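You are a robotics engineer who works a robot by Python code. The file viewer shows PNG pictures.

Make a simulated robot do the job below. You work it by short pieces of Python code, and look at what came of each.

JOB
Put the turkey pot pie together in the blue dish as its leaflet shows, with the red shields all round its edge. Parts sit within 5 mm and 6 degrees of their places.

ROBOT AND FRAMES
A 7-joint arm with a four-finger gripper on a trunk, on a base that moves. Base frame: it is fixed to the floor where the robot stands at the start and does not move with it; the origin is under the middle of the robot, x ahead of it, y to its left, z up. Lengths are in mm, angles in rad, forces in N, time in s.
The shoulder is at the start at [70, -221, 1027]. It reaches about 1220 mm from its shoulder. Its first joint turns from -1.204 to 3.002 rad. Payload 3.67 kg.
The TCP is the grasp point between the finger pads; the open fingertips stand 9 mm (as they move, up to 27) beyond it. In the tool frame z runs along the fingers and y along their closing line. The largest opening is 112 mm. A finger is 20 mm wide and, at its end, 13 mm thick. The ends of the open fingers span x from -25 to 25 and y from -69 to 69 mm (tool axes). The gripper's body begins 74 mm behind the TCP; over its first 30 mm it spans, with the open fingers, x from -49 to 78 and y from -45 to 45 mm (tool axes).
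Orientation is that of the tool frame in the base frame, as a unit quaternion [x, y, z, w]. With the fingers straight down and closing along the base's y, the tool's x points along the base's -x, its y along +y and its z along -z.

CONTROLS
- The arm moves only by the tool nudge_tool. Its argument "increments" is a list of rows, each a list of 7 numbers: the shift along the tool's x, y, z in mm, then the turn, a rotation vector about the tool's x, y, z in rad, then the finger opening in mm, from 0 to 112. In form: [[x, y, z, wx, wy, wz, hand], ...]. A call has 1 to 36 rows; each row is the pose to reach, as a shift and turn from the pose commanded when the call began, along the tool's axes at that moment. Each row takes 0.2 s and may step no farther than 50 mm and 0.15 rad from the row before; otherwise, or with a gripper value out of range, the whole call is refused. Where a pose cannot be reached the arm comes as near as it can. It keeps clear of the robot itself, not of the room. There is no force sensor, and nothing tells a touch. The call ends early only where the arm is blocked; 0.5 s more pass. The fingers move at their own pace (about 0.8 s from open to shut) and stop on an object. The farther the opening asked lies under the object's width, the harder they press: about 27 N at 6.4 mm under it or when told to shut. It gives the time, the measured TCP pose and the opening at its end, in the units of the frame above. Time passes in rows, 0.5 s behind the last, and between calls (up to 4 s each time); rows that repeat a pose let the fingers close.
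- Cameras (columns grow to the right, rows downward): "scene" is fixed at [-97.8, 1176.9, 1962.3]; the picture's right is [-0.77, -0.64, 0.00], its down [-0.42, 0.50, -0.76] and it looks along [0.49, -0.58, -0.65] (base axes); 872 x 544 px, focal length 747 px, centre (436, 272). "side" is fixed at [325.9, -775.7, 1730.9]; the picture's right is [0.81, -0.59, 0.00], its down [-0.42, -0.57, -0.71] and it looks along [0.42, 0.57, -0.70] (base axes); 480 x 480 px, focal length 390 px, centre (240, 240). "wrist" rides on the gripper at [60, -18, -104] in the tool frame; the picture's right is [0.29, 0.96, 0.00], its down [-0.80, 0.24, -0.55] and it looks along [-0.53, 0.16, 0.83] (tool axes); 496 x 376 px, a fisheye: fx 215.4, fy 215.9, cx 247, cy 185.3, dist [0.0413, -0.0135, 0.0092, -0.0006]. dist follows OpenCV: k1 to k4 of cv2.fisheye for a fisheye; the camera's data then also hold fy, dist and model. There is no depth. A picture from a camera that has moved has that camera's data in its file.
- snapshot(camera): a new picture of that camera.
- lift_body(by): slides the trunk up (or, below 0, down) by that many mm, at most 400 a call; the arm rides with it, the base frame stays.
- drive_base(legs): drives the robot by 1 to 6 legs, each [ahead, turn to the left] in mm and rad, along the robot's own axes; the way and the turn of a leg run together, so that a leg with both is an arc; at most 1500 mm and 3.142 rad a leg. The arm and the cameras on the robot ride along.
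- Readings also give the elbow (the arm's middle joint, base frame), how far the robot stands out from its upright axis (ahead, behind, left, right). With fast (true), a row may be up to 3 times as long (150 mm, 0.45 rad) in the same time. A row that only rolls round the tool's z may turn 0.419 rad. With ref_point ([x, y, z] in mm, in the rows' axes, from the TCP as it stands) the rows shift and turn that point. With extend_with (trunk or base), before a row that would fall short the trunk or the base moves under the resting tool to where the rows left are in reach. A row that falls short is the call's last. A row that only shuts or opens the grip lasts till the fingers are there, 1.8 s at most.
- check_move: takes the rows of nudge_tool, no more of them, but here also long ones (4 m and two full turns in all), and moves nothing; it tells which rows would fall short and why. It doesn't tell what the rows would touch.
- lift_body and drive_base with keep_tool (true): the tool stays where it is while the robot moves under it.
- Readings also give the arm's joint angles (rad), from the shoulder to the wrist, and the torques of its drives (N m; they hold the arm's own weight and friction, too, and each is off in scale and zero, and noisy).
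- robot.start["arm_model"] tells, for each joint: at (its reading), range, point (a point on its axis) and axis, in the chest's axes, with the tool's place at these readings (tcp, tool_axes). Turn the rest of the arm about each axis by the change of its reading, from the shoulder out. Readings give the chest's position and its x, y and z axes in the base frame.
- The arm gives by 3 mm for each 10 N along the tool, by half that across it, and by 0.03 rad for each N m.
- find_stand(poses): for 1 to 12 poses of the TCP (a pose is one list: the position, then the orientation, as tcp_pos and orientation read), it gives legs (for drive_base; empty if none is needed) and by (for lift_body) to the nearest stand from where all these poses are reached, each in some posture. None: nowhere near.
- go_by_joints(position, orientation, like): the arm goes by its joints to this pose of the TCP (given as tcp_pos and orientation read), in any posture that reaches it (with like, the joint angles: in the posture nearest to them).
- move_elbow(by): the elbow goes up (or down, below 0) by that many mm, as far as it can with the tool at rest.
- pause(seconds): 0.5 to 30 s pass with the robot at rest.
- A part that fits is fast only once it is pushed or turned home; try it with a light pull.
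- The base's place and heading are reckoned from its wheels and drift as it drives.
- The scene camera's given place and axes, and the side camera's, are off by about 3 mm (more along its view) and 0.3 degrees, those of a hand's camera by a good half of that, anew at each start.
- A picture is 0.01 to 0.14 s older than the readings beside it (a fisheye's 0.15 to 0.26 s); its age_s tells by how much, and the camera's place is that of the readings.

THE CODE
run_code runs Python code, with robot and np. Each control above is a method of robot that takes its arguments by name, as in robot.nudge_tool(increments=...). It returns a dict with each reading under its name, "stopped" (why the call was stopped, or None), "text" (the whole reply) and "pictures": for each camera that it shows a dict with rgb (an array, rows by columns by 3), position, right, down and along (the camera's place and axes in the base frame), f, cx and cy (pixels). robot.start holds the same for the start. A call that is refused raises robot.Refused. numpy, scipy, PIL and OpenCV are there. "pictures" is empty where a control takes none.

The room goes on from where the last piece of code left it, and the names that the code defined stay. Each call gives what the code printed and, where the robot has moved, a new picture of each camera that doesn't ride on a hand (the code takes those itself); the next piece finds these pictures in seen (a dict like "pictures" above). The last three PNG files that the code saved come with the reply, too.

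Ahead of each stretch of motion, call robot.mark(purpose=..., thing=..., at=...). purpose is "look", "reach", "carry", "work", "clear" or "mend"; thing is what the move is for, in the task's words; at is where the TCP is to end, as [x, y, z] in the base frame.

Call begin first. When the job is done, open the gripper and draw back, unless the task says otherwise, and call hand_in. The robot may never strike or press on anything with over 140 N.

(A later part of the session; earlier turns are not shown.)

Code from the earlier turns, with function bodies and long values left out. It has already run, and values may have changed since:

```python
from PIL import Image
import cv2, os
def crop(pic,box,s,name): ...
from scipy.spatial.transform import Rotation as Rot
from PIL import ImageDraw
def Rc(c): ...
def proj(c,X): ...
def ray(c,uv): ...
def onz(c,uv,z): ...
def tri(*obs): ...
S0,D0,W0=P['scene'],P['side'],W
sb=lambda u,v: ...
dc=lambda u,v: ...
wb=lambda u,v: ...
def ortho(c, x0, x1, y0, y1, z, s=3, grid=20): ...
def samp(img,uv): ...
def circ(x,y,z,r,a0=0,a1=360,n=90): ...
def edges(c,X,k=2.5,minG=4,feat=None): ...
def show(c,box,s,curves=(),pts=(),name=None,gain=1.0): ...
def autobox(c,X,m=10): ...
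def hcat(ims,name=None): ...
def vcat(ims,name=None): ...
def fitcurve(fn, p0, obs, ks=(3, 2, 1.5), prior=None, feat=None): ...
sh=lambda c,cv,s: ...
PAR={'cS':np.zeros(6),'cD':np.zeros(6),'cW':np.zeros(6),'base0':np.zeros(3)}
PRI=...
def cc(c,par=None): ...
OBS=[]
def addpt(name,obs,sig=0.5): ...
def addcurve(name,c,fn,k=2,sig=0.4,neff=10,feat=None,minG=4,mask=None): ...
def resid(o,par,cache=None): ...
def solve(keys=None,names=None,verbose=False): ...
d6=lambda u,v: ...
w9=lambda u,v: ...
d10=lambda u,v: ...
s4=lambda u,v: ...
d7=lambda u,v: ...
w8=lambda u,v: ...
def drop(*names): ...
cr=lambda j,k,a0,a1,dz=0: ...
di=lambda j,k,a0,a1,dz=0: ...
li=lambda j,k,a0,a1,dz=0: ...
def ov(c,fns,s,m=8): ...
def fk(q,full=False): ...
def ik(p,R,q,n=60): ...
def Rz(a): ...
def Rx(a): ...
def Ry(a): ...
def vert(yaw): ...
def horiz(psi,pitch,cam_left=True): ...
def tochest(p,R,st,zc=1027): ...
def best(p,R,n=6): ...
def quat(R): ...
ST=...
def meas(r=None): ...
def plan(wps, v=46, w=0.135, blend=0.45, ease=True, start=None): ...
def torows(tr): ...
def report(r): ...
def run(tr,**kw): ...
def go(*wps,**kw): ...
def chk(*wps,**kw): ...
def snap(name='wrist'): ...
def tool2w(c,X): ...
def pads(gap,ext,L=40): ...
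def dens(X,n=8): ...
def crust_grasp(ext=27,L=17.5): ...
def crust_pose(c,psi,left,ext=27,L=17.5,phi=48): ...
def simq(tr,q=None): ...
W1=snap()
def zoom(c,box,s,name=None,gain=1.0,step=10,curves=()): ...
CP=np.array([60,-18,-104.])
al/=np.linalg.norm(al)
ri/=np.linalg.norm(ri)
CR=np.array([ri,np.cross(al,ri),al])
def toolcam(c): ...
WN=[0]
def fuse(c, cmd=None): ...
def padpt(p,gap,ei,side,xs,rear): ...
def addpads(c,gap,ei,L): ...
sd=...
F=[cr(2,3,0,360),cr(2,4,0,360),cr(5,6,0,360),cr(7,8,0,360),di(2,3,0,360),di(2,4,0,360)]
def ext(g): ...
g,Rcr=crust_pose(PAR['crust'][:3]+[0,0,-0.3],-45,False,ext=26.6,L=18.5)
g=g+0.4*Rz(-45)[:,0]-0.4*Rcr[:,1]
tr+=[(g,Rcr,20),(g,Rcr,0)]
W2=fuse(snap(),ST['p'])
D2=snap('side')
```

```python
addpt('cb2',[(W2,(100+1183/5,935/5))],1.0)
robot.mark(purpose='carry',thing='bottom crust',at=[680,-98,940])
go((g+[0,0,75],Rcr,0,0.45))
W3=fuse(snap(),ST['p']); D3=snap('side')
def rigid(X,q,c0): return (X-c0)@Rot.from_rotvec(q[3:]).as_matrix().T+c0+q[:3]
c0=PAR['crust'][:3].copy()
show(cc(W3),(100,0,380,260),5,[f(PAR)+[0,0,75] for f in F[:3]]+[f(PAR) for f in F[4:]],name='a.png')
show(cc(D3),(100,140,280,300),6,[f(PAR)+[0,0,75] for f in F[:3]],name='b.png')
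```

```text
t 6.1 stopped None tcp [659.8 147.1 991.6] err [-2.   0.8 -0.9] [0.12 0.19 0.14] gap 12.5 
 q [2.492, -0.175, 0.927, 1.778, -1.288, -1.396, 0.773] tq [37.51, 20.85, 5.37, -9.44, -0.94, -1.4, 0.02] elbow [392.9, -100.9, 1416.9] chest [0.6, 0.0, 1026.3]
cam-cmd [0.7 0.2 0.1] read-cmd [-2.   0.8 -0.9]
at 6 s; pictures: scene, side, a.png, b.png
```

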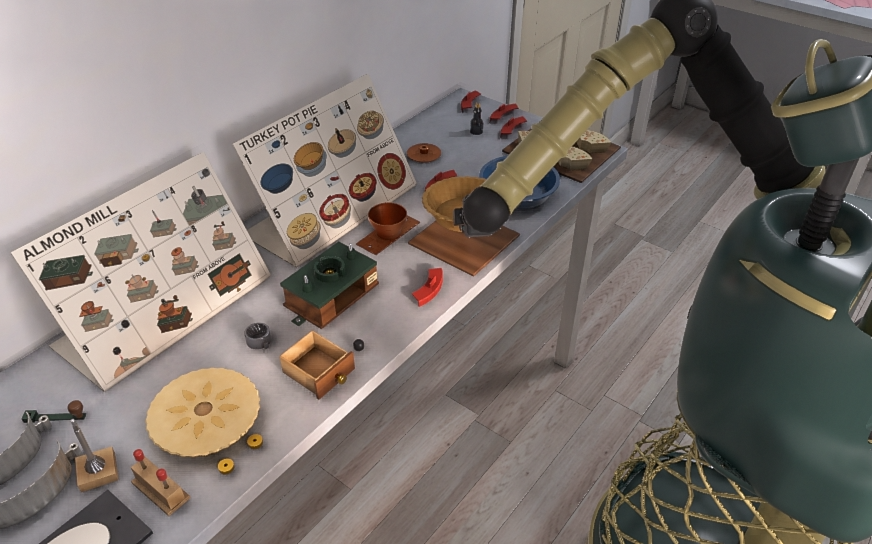

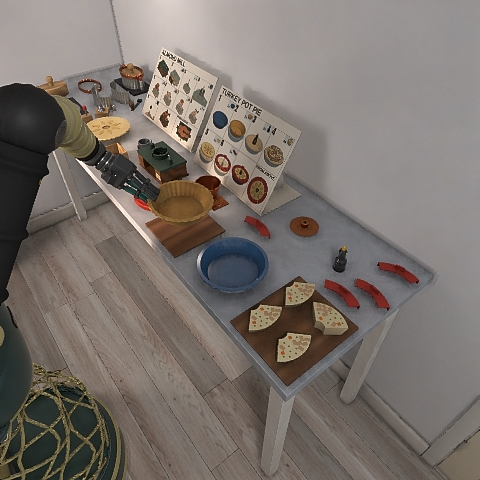

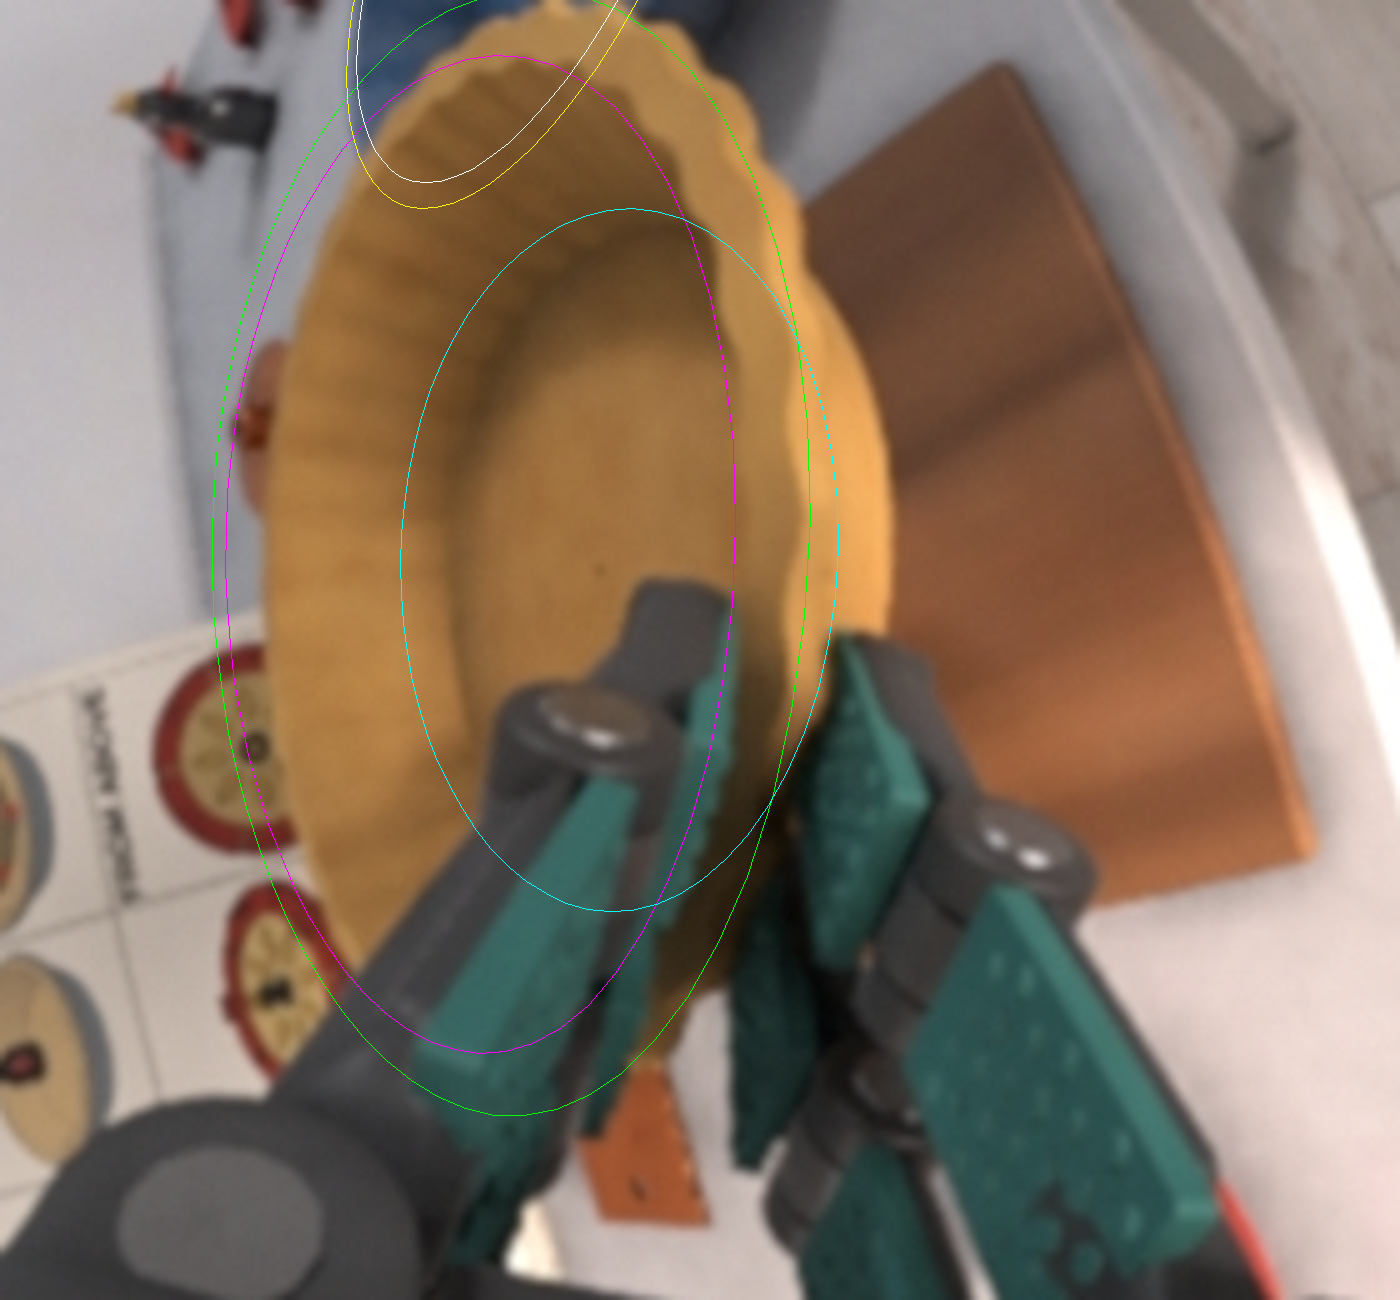

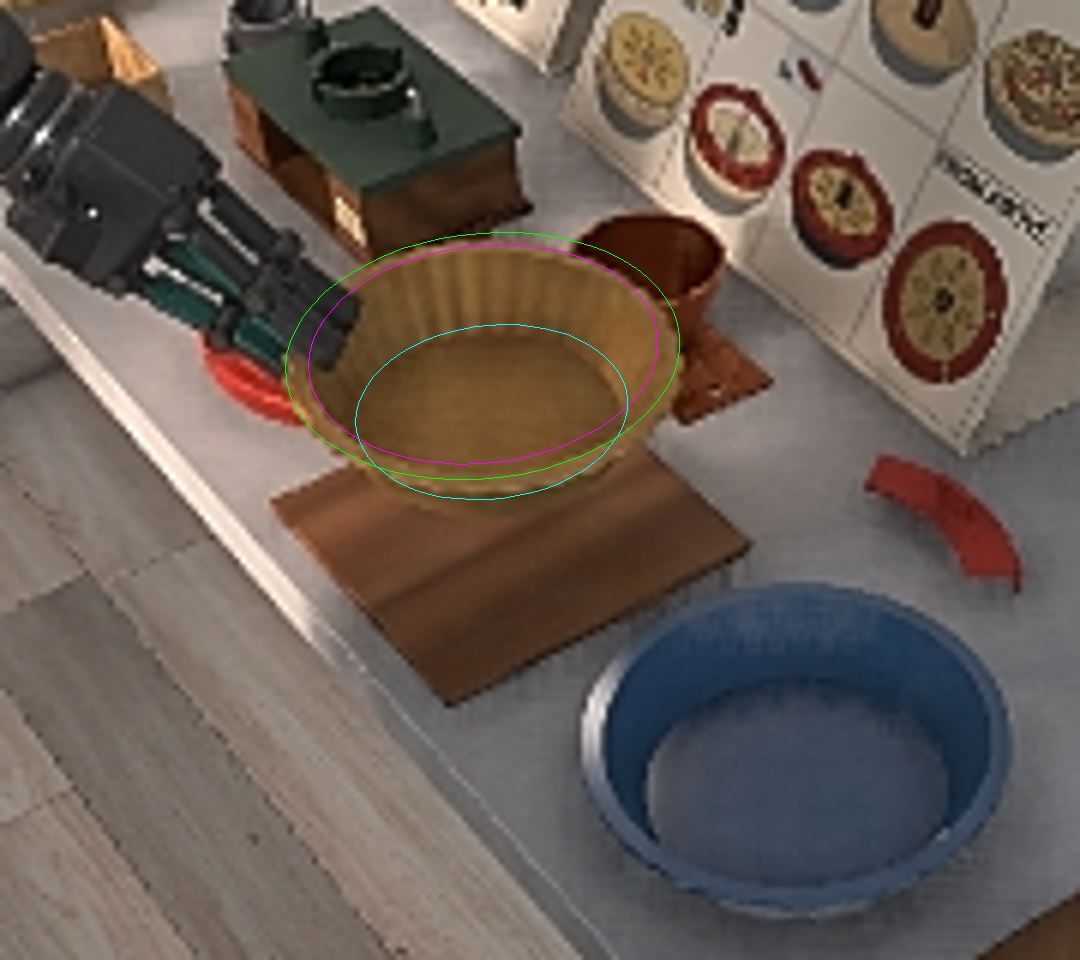

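```python
addpt('cb2',[(W3,(100+1316/5,858/5))],1.0); addpt('cb1',[(W3,(100+1005/5,60/5))],.7); addpt('birdtip',[(W3,(100+110/5,108/5))],.8); addpt('knob',[(W3,(100+240/5,430/5))],1)
drop('di_f'); PAR['dish'][5:]=[864,73]; PRI['dish']=(PAR['dish'].copy(),np.array([20,20,20,5,5,2,2]))
solve()
PAR['hc']=np.array([0,0,66.,0.06,0.06,0]); PRI['hc']=(PAR['hc'].copy(),np.array([20,20,20,.3,.3,.001]))
c0=PAR['crust'][:3].copy()
hc=lambda f:(lambda p:rigid(f(p),p['hc'],c0))
for k in (4,2.5,1.5):
    addcurve('hc1',W3,hc(cr(2,3,-130,10)),k); addcurve('hc2',W3,hc(cr(2,4,160,270)),k); addcurve('hc3',D3,hc(cr(2,3,-60,10)),min(k,2)); addcurve('hc4',D3,hc(cr(5,6,-20,60)),min(k,2)); addcurve('hc5',D3,hc(cr(2,4,160,290)),min(k,1.5))
    sd=solve(['hc',W3['jit']],['hc1','hc2','hc3','hc4','hc5','cb1','cb2','birdtip','knob'])
print(PAR['hc'],sd['hc'],np.degrees(np.linalg.norm(PAR['hc'][3:])),PAR['crust'],PAR['dish'])
hcat([show(cc(W3),(130,0,330,240),4,[hc(f)(PAR) for f in F[:4]]),show(cc(D3),(130,160,240,260),8,[hc(f)(PAR) for f in F[:3]])],'a.png')
```

```text
[-0.165 -0.547 68.987  0.047  0.056 -0.   ] [0.361 0.489 0.497 0.004 0.003 0.001] 4.174256153655465 [732.765  75.539 911.443  98.613  87.426 872.031  69.646 868.469  72.164] [ 750.435 -168.697  904.789  100.492   91.693  864.      73.   ]
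at 6 s; pictures: a.png
```

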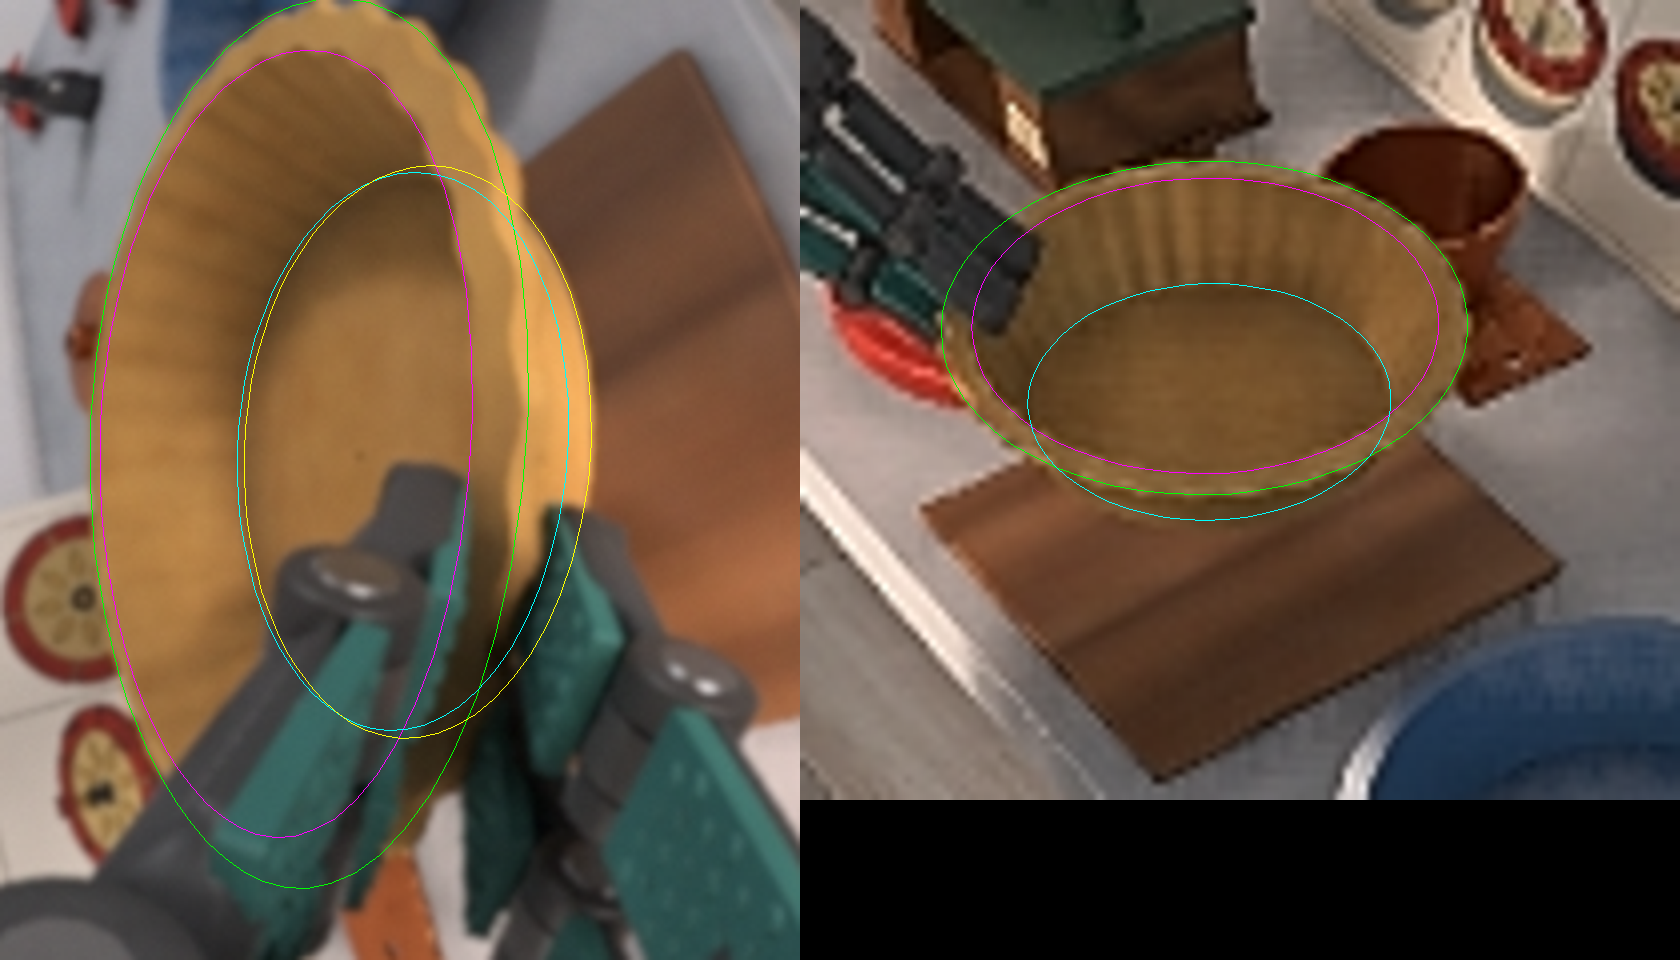

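```python
cen=c0+PAR['hc'][:3]; cen_t=ST['R'].T@(cen-ST['p'])
Rput=horiz(-45,44.0,False)
tgt=np.r_[PAR['dish'][:2],0]-0.8*Rz(-45)[:,0]
pput=tgt-Rput@cen_t; pput[2]=939.5; print(pput, pput+Rput@cen_t)
robot.mark(purpose='carry',thing='bottom crust',at=list(map(float,pput)))
go((np.r_[pput[:2],992],Rput,0,0.8),(pput+[0,0,14],Rput,0,0.5),(pput,Rput,0,0.2))
W4=fuse(snap(),ST['p']); D4=snap('side')
show(cc(W4),(100,0,380,260),5,[f(PAR) for f in F[4:]],name='a.png')
show(cc(D4),(150,190,290,310),8,[f(PAR) for f in F[4:5]],name='b.png')
```

```text
[679.395 -97.119 939.5  ] [ 749.869 -168.131  923.947]
t 8.8 stopped None tcp [678.1 -94.9 939.1] err [-1.3  2.2 -0.4] [-0.11 -0.21 -0.26] gap 12.5 
 q [2.515, 0.166, 0.679, 2.119, -1.574, -1.223, 0.827] tq [38.07, 6.98, 6.88, -6.28, -0.99, -1.43, 0.07] elbow [395.5, -285.7, 1428.3] chest [0.3, -0.1, 1025.8]
cam-cmd [0.1 0.1 0.6] read-cmd [-1.3  2.2 -0.4]
at 9 s; pictures: scene, side, a.png, b.png
```

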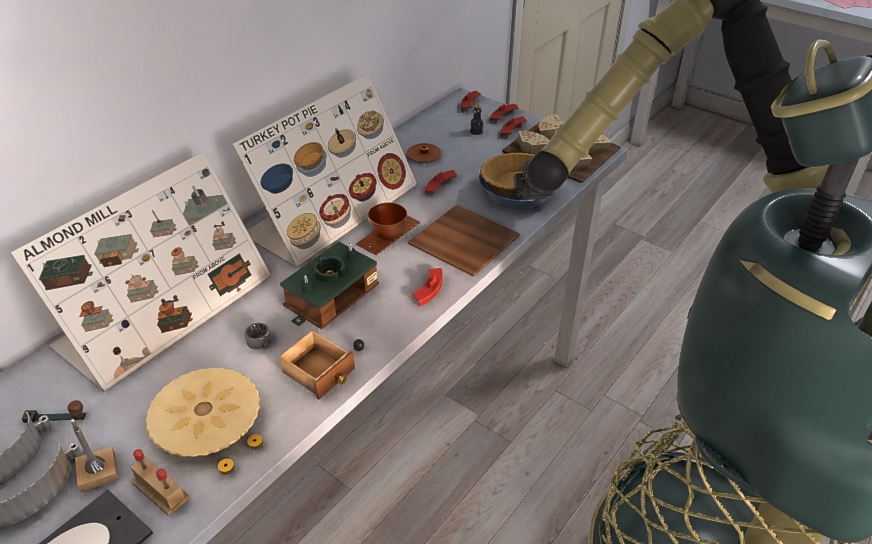

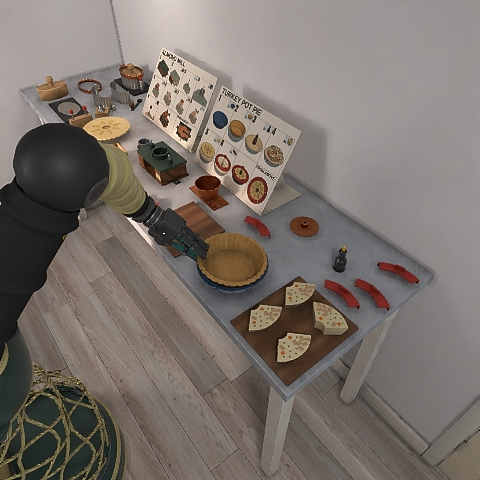

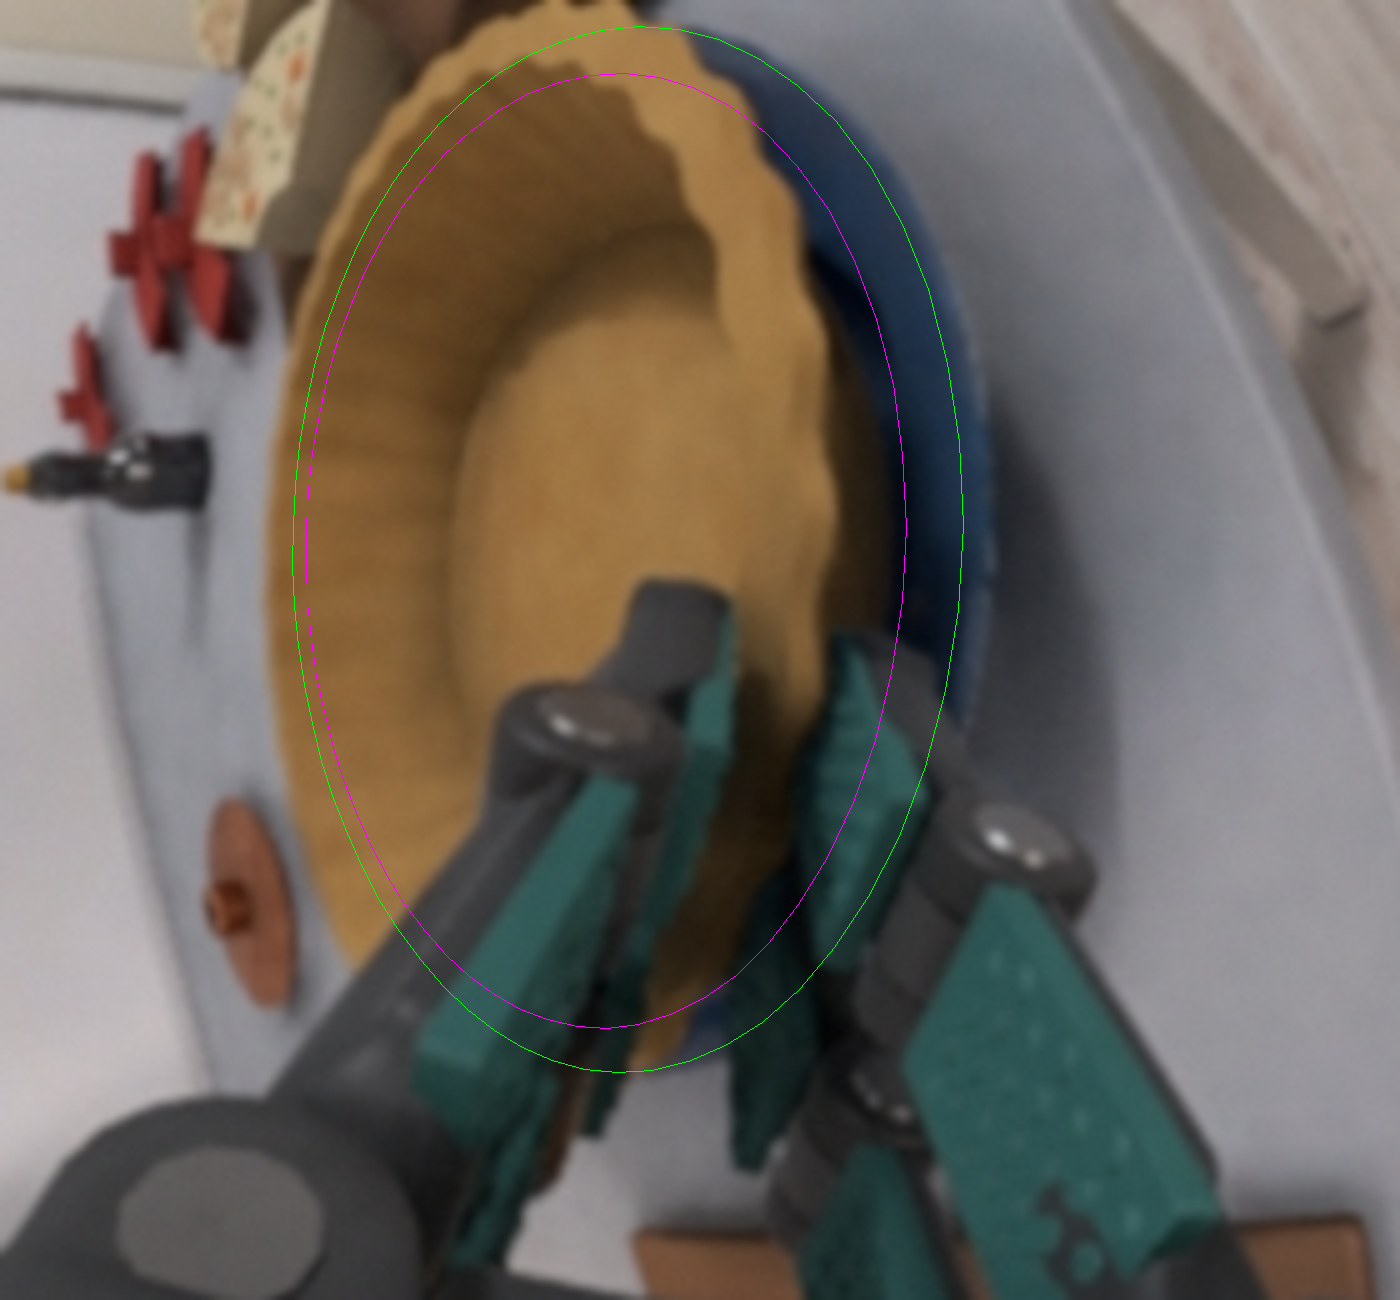

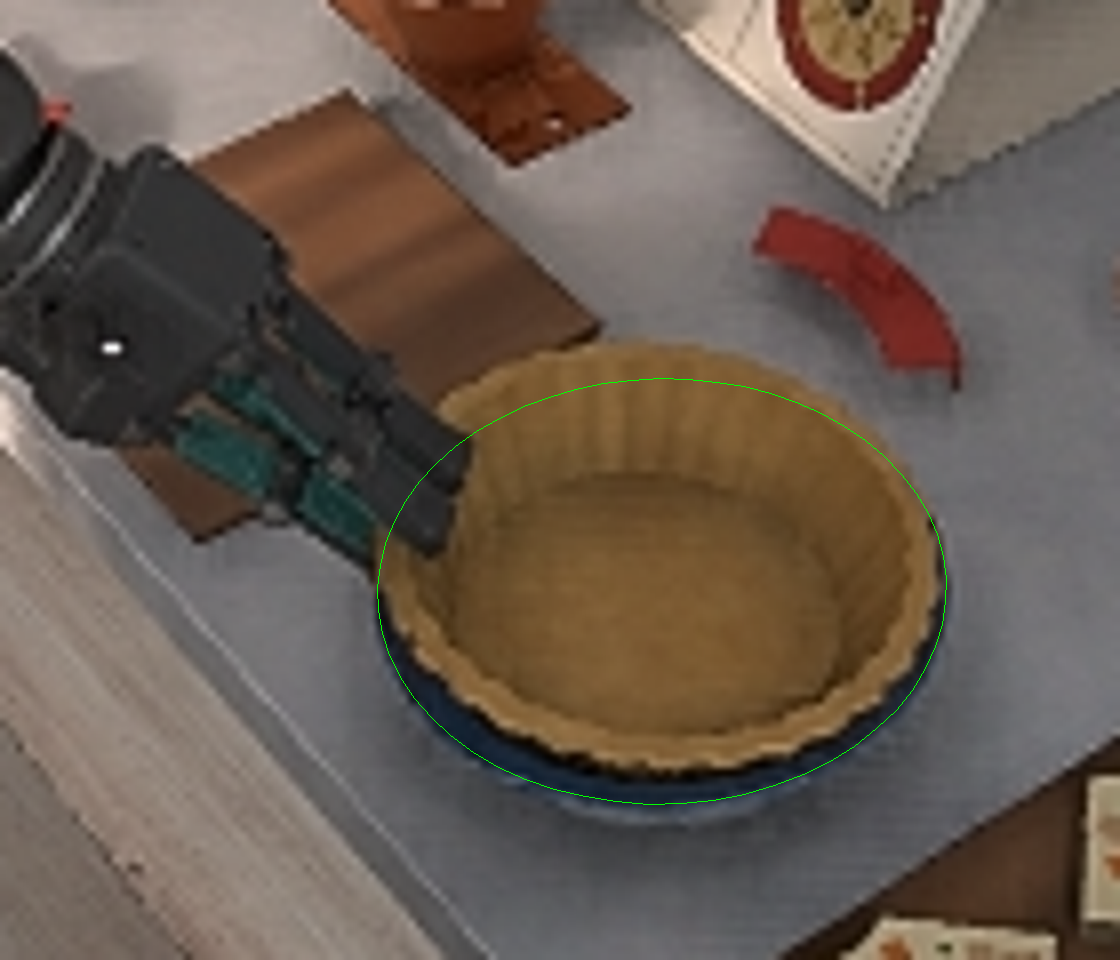

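```python
cv=[f(PAR) for f in F[4:]]
hcat([show(cc(D0),(188,225,280,302),8,cv,gain=1.8),show(cc(D4),(188,225,280,302),8,cv,gain=1.8)],'a.png')
show(cc(W4),(220,0,330,160),7,cv,gain=2.2,name='b.png')
```

```text
at 9 s; pictures: a.png, b.png
```

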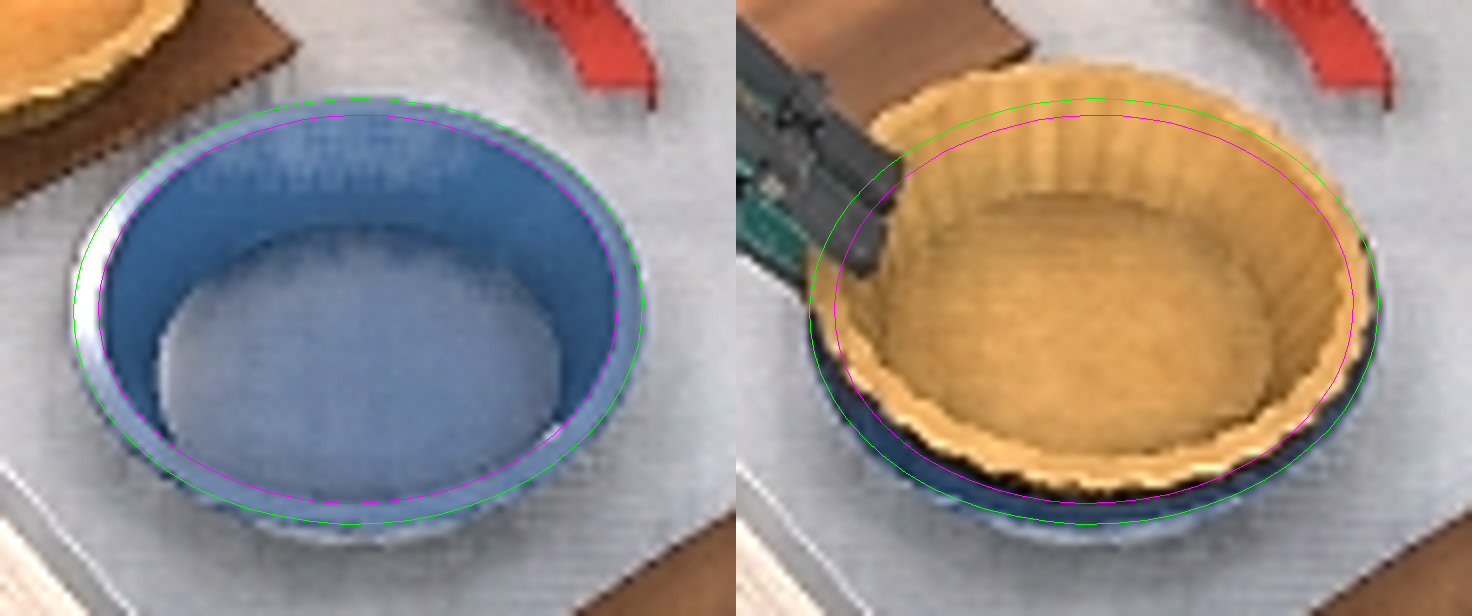

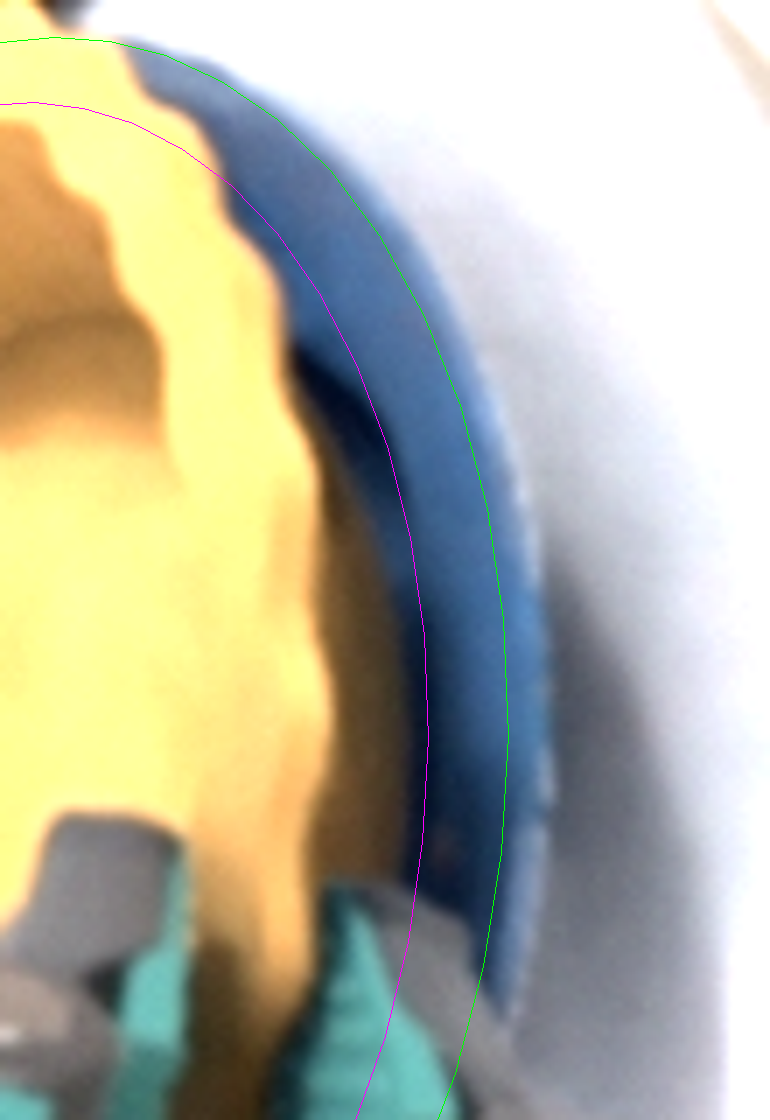

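```python
out=-Rz(-45)[:,0]; up=np.array([0,0,1.])
robot.mark(purpose='clear',thing='bottom crust',at=list(map(float,pput+45*out+30*up)))
tr=[(pput+1.5*up,Rput,20),(pput+2*up+3*out,Rput,22),(pput+3*up+8*out,Rput,28),(pput+4*up+14*out,Rput,32),(pput+5*up+21*out,Rput,32),(pput+7*up+29*out,Rput,32),(pput+14*up+38*out,Rput,34),(pput+30*up+43*out,Rput,36)]
run(tr)
W5=fuse(snap(),ST['p']); D5=snap('side')
PAR['seat']=np.array([750.4,-168.7,910,0,0.]); PRI['seat']=(PAR['seat'].copy(),np.array([20,20,20,.2,.2]))
def seat(j,k,a0,a1,dz=0):
    return lambda p:circ(0,0,p['crust'][j]-p['crust'][2]+dz,p['crust'][k],a0,a1,60)@Rot.from_rotvec([p['seat'][3],p['seat'][4],0]).as_matrix().T+p['seat'][:3]
cv=[seat(2,3,0,360)(PAR),seat(2,4,0,360)(PAR),seat(5,6,0,360)(PAR),di(2,3,0,360)(PAR)]
show(cc(W5),(100,0,380,260),5,cv,name='a.png')
show(cc(D5),(150,190,290,310),8,cv,name='b.png')
```

```text
t 11.1 stopped None tcp [647.7 -66.9 970.1] err [-1.3 -0.2  0.6] [ 0.3  -0.11 -0.05] gap 35.8 
 q [2.569, 0.145, 0.745, 2.142, -1.491, -1.253, 0.824] tq [33.81, 7.52, 6.16, -6.72, -0.82, -0.94, 0.0] elbow [374.8, -272.6, 1449.8] chest [-0.3, -0.5, 1026.4]
cam-cmd [ 0.5 -0.4  0.7] read-cmd [-1.3 -0.2  0.6]
at 11 s; pictures: scene, side, a.png, b.png
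```

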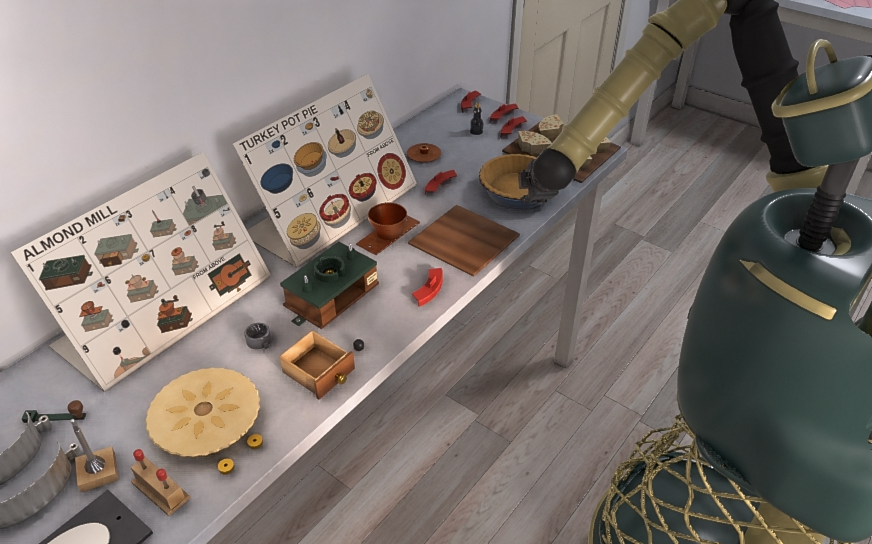

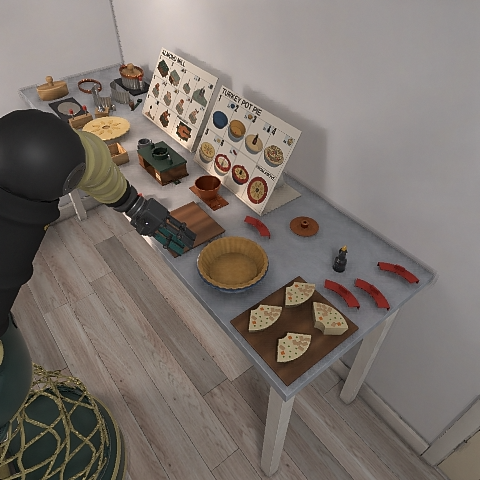

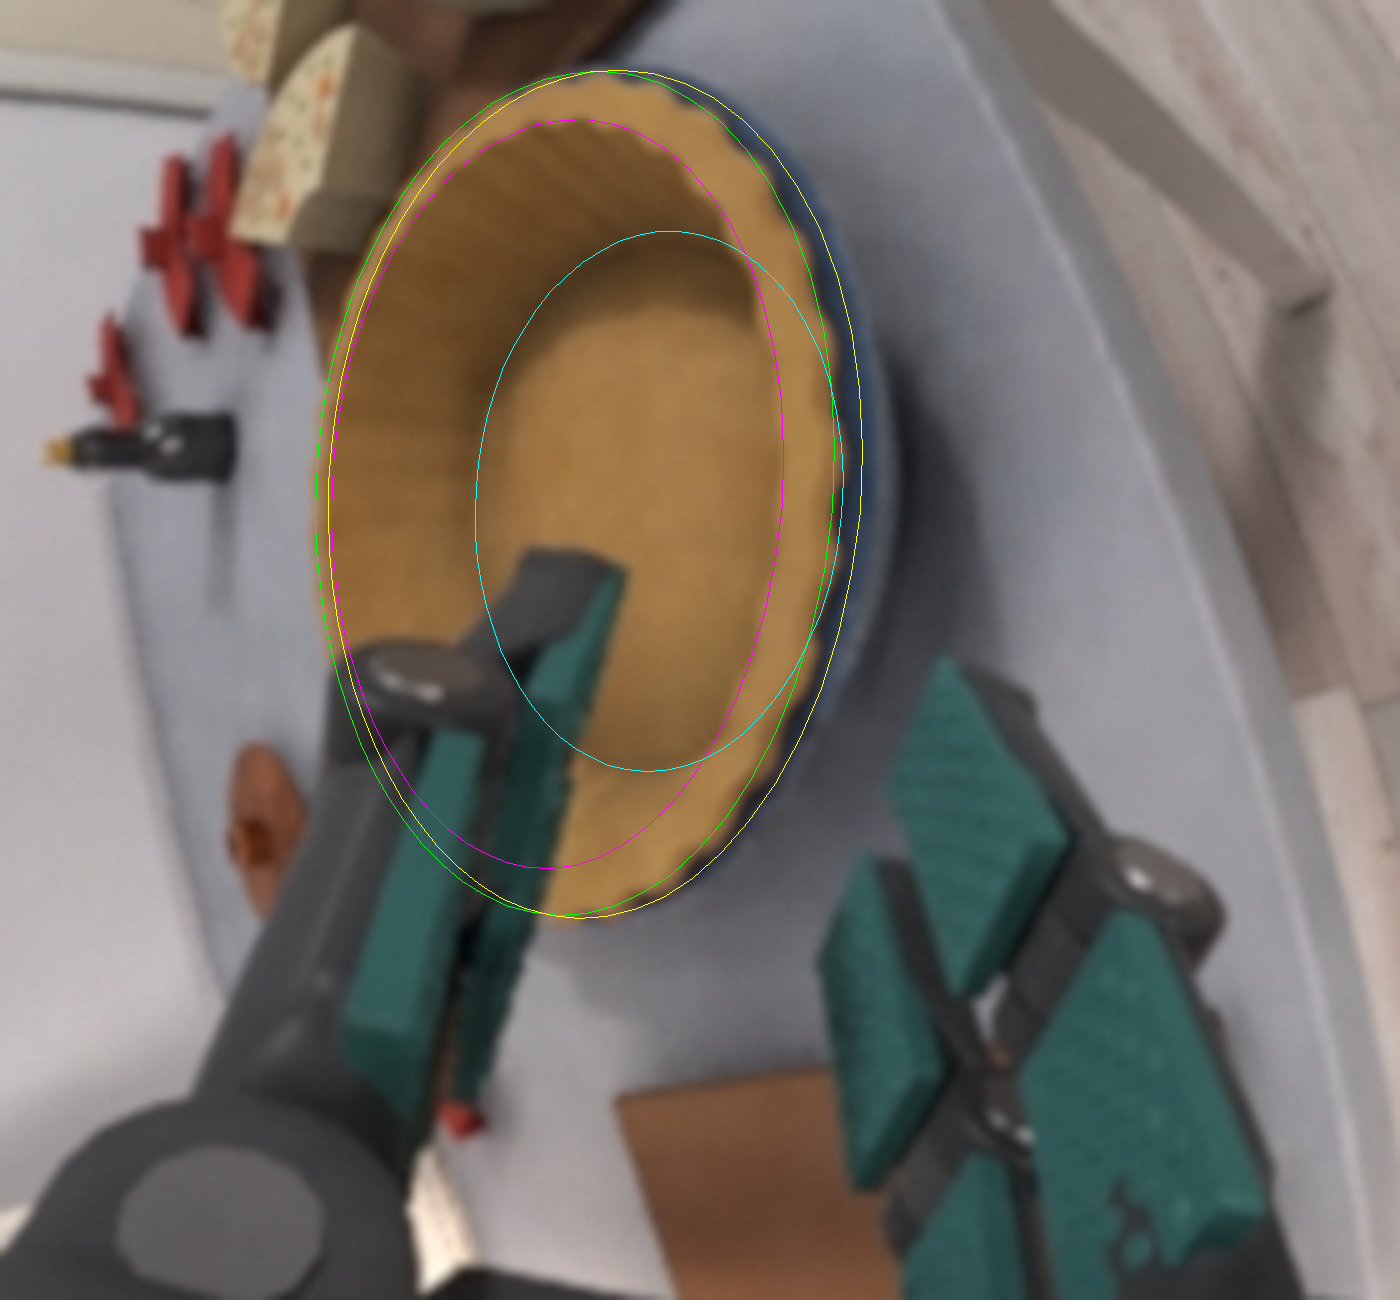

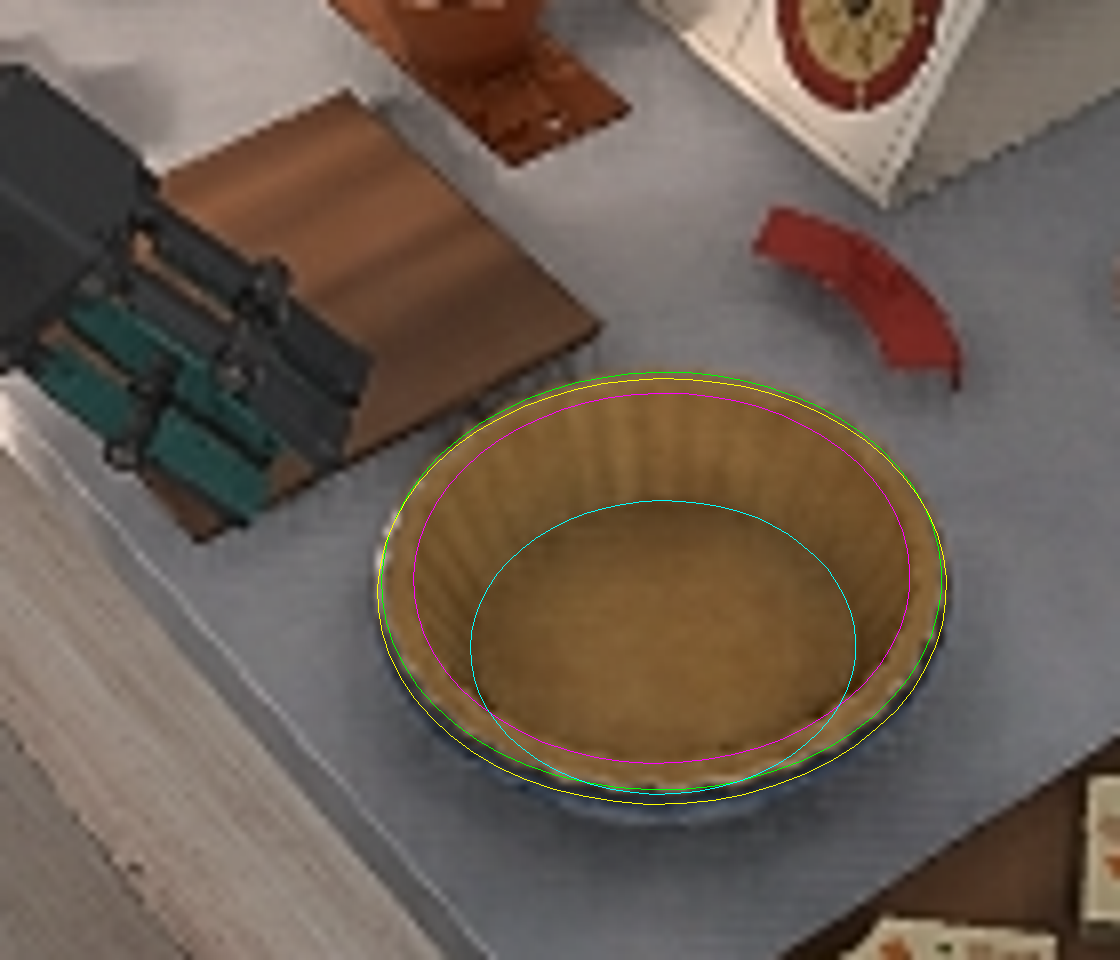

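```python
addpt('birdtip',[(W5,(100+42/5,460/5))],.8); addpt('knob',[(W4,(100+218/5,905/5))],1); addpt('cb3',[(W5,(100+614/5,1099/5))],.7)
for k in (2.5,1.5):
    addcurve('se_i',W5,seat(2,4,130,290),k+.5); addcurve('se_o',W5,seat(2,3,-70,10),k); addcurve('se_i',D5,seat(2,4,170,300),1.5); addcurve('se_o',D5,seat(2,3,-30,100),1.5)
    sd=solve()
print(PAR['seat'],sd['seat'],PAR['birdtip'],PAR['dish'])
def plane(c,o,ex,ez,u0,u1,v0,v1,s=6,grid=10,gain=1.3):
    c=cc(c); us=u0+(np.arange(int((u1-u0)*s))+.5)/s; vs=v1-(np.arange(int((v1-v0)*s))+.5)/s
    U,V=np.meshgrid(us,vs); uv=proj(c,np.array(o)+U.reshape(-1,1)*ex+V.reshape(-1,1)*ez)-.5
    im=cv2.remap(c['rgb'],uv[:,0].reshape(U.shape).astype('f4'),uv[:,1].reshape(U.shape).astype('f4'),cv2.INTER_CUBIC)
    im=Image.fromarray(np.clip(im*gain,0,255).astype('u1')); d=ImageDraw.Draw(im,'RGBA')
    for u in np.arange(np.ceil(u0/grid)*grid,u1,grid): d.line([((u-u0)*s,0),((u-u0)*s,im.height)],fill=(0,255,255,70)); d.text(((u-u0)*s+1,1),str(int(u)),fill=(255,255,0))
    for v in np.arange(np.ceil(v0/grid)*grid,v1,grid): d.line([(0,(v1-v)*s),(im.width,(v1-v)*s)],fill=(0,255,255,70)); d.text((1,(v1-v)*s),str(int(v)),fill=(255,255,0))
    return im
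def face(c,o,w,z0,z1,s=6,**k):
    d=np.array([o[0],o[1],0])-c['position']*[1,1,0]; d/=np.linalg.norm(d); return plane(c,[o[0],o[1],0],np.cross(d,up),up,-w,w,z0,z1,s,**k)
hcat([face(c,[1016,-339],30,845,965,6) for c in (W4,W5,S0,D0)],'a.png')
```

```text
[ 751.121 -168.371  910.452   -0.006    0.006] [1.14  0.906 1.141 0.004 0.004] [1016.407 -337.164  950.301] [ 750.36  -168.624  904.68   100.531   91.646  864.      73.   ]
at 11 s; pictures: a.png
```

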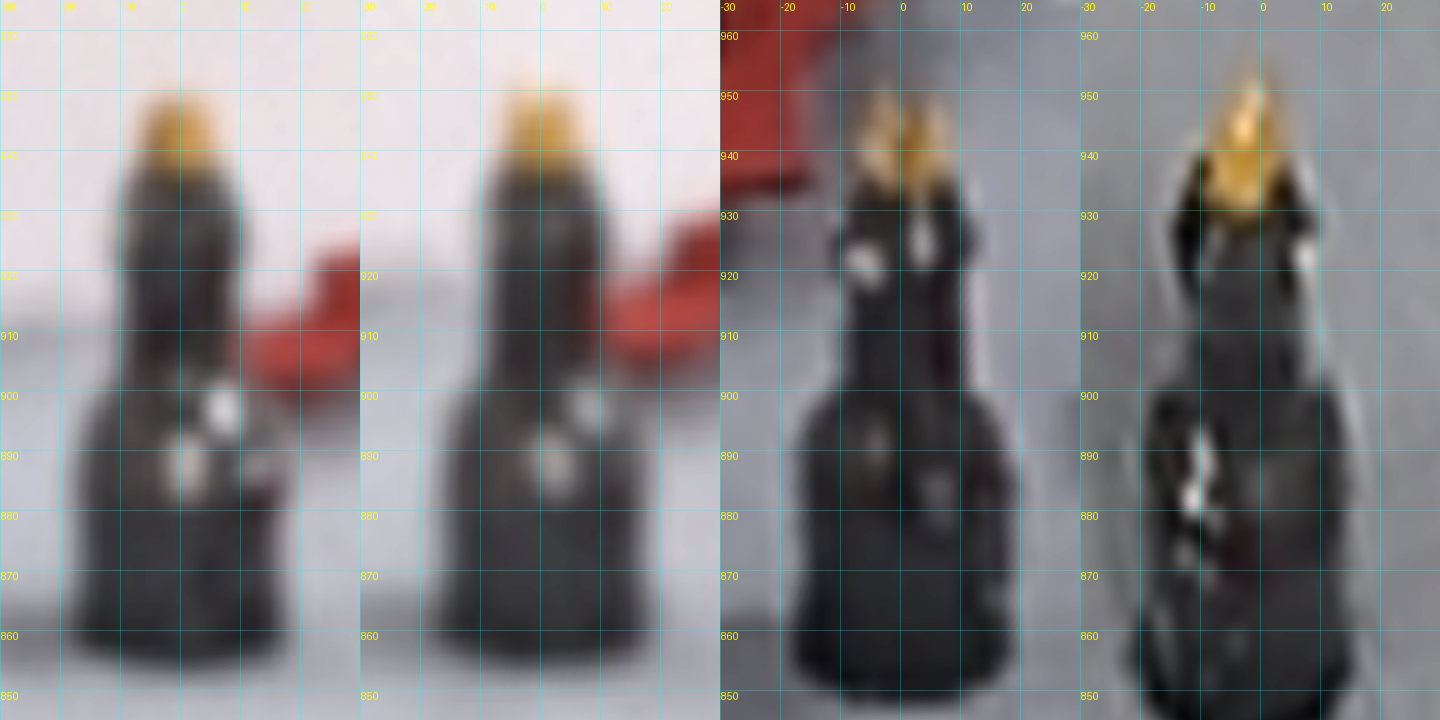

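```python
Rb=vert(45); pb=np.array([1014.7,-337.5,864.5+ext(32)])
w=[([720,-125,1010],Rot.from_matrix(Rput).as_matrix()@Rot.from_rotvec(Rot.from_matrix(Rput.T@Rb).as_rotvec()*0.3).as_matrix(),44),(np.r_[pb[:2]+[-25,14],1010],Rb,56),(np.r_[pb[:2],965],Rb,56,0.6)]
chk(*w,(pb,Rb,56),(pb+[0,0,90],Rb,0),([751,-168,985],Rb,0),([751,-168,900],Rb,0))
robot.mark(purpose='reach',thing='pie bird',at=list(map(float,pb)))
go(*w)
W6=fuse(snap(),ST['p'])
def bird(x,y,z0=860): return [circ(x,y,z0+h,r) for h,r in((0,18),(25,17),(65,11.5),(78,6))]
show(cc(W6),(0,0,496,376),3,bird(*pb[:2])+[seat(2,3,0,360)(PAR)],name='a.png')
show(cc(W6),(190,60,310,190),9,bird(*pb[:2]),name='b.png',gain=1.3)
```

```text
25 rows: every row is in reach
t 14.6 stopped None tcp [1014.8 -337.8  965.4] err [ 0.1 -0.3  0.4] [ 0.09 -0.21  0.18] gap 55.7 
 q [1.96, 0.382, 0.857, 0.702, -0.916, -1.515, -0.618] tq [58.19, -1.59, 8.42, -6.28, 0.02, -0.12, 0.11] elbow [538.2, -389.7, 1192.7] chest [-0.7, -0.6, 1024.0]
cam-cmd [0.6 0.7 1.3] read-cmd [ 0.1 -0.3  0.4]
at 15 s; pictures: scene, side, a.png, b.png
```

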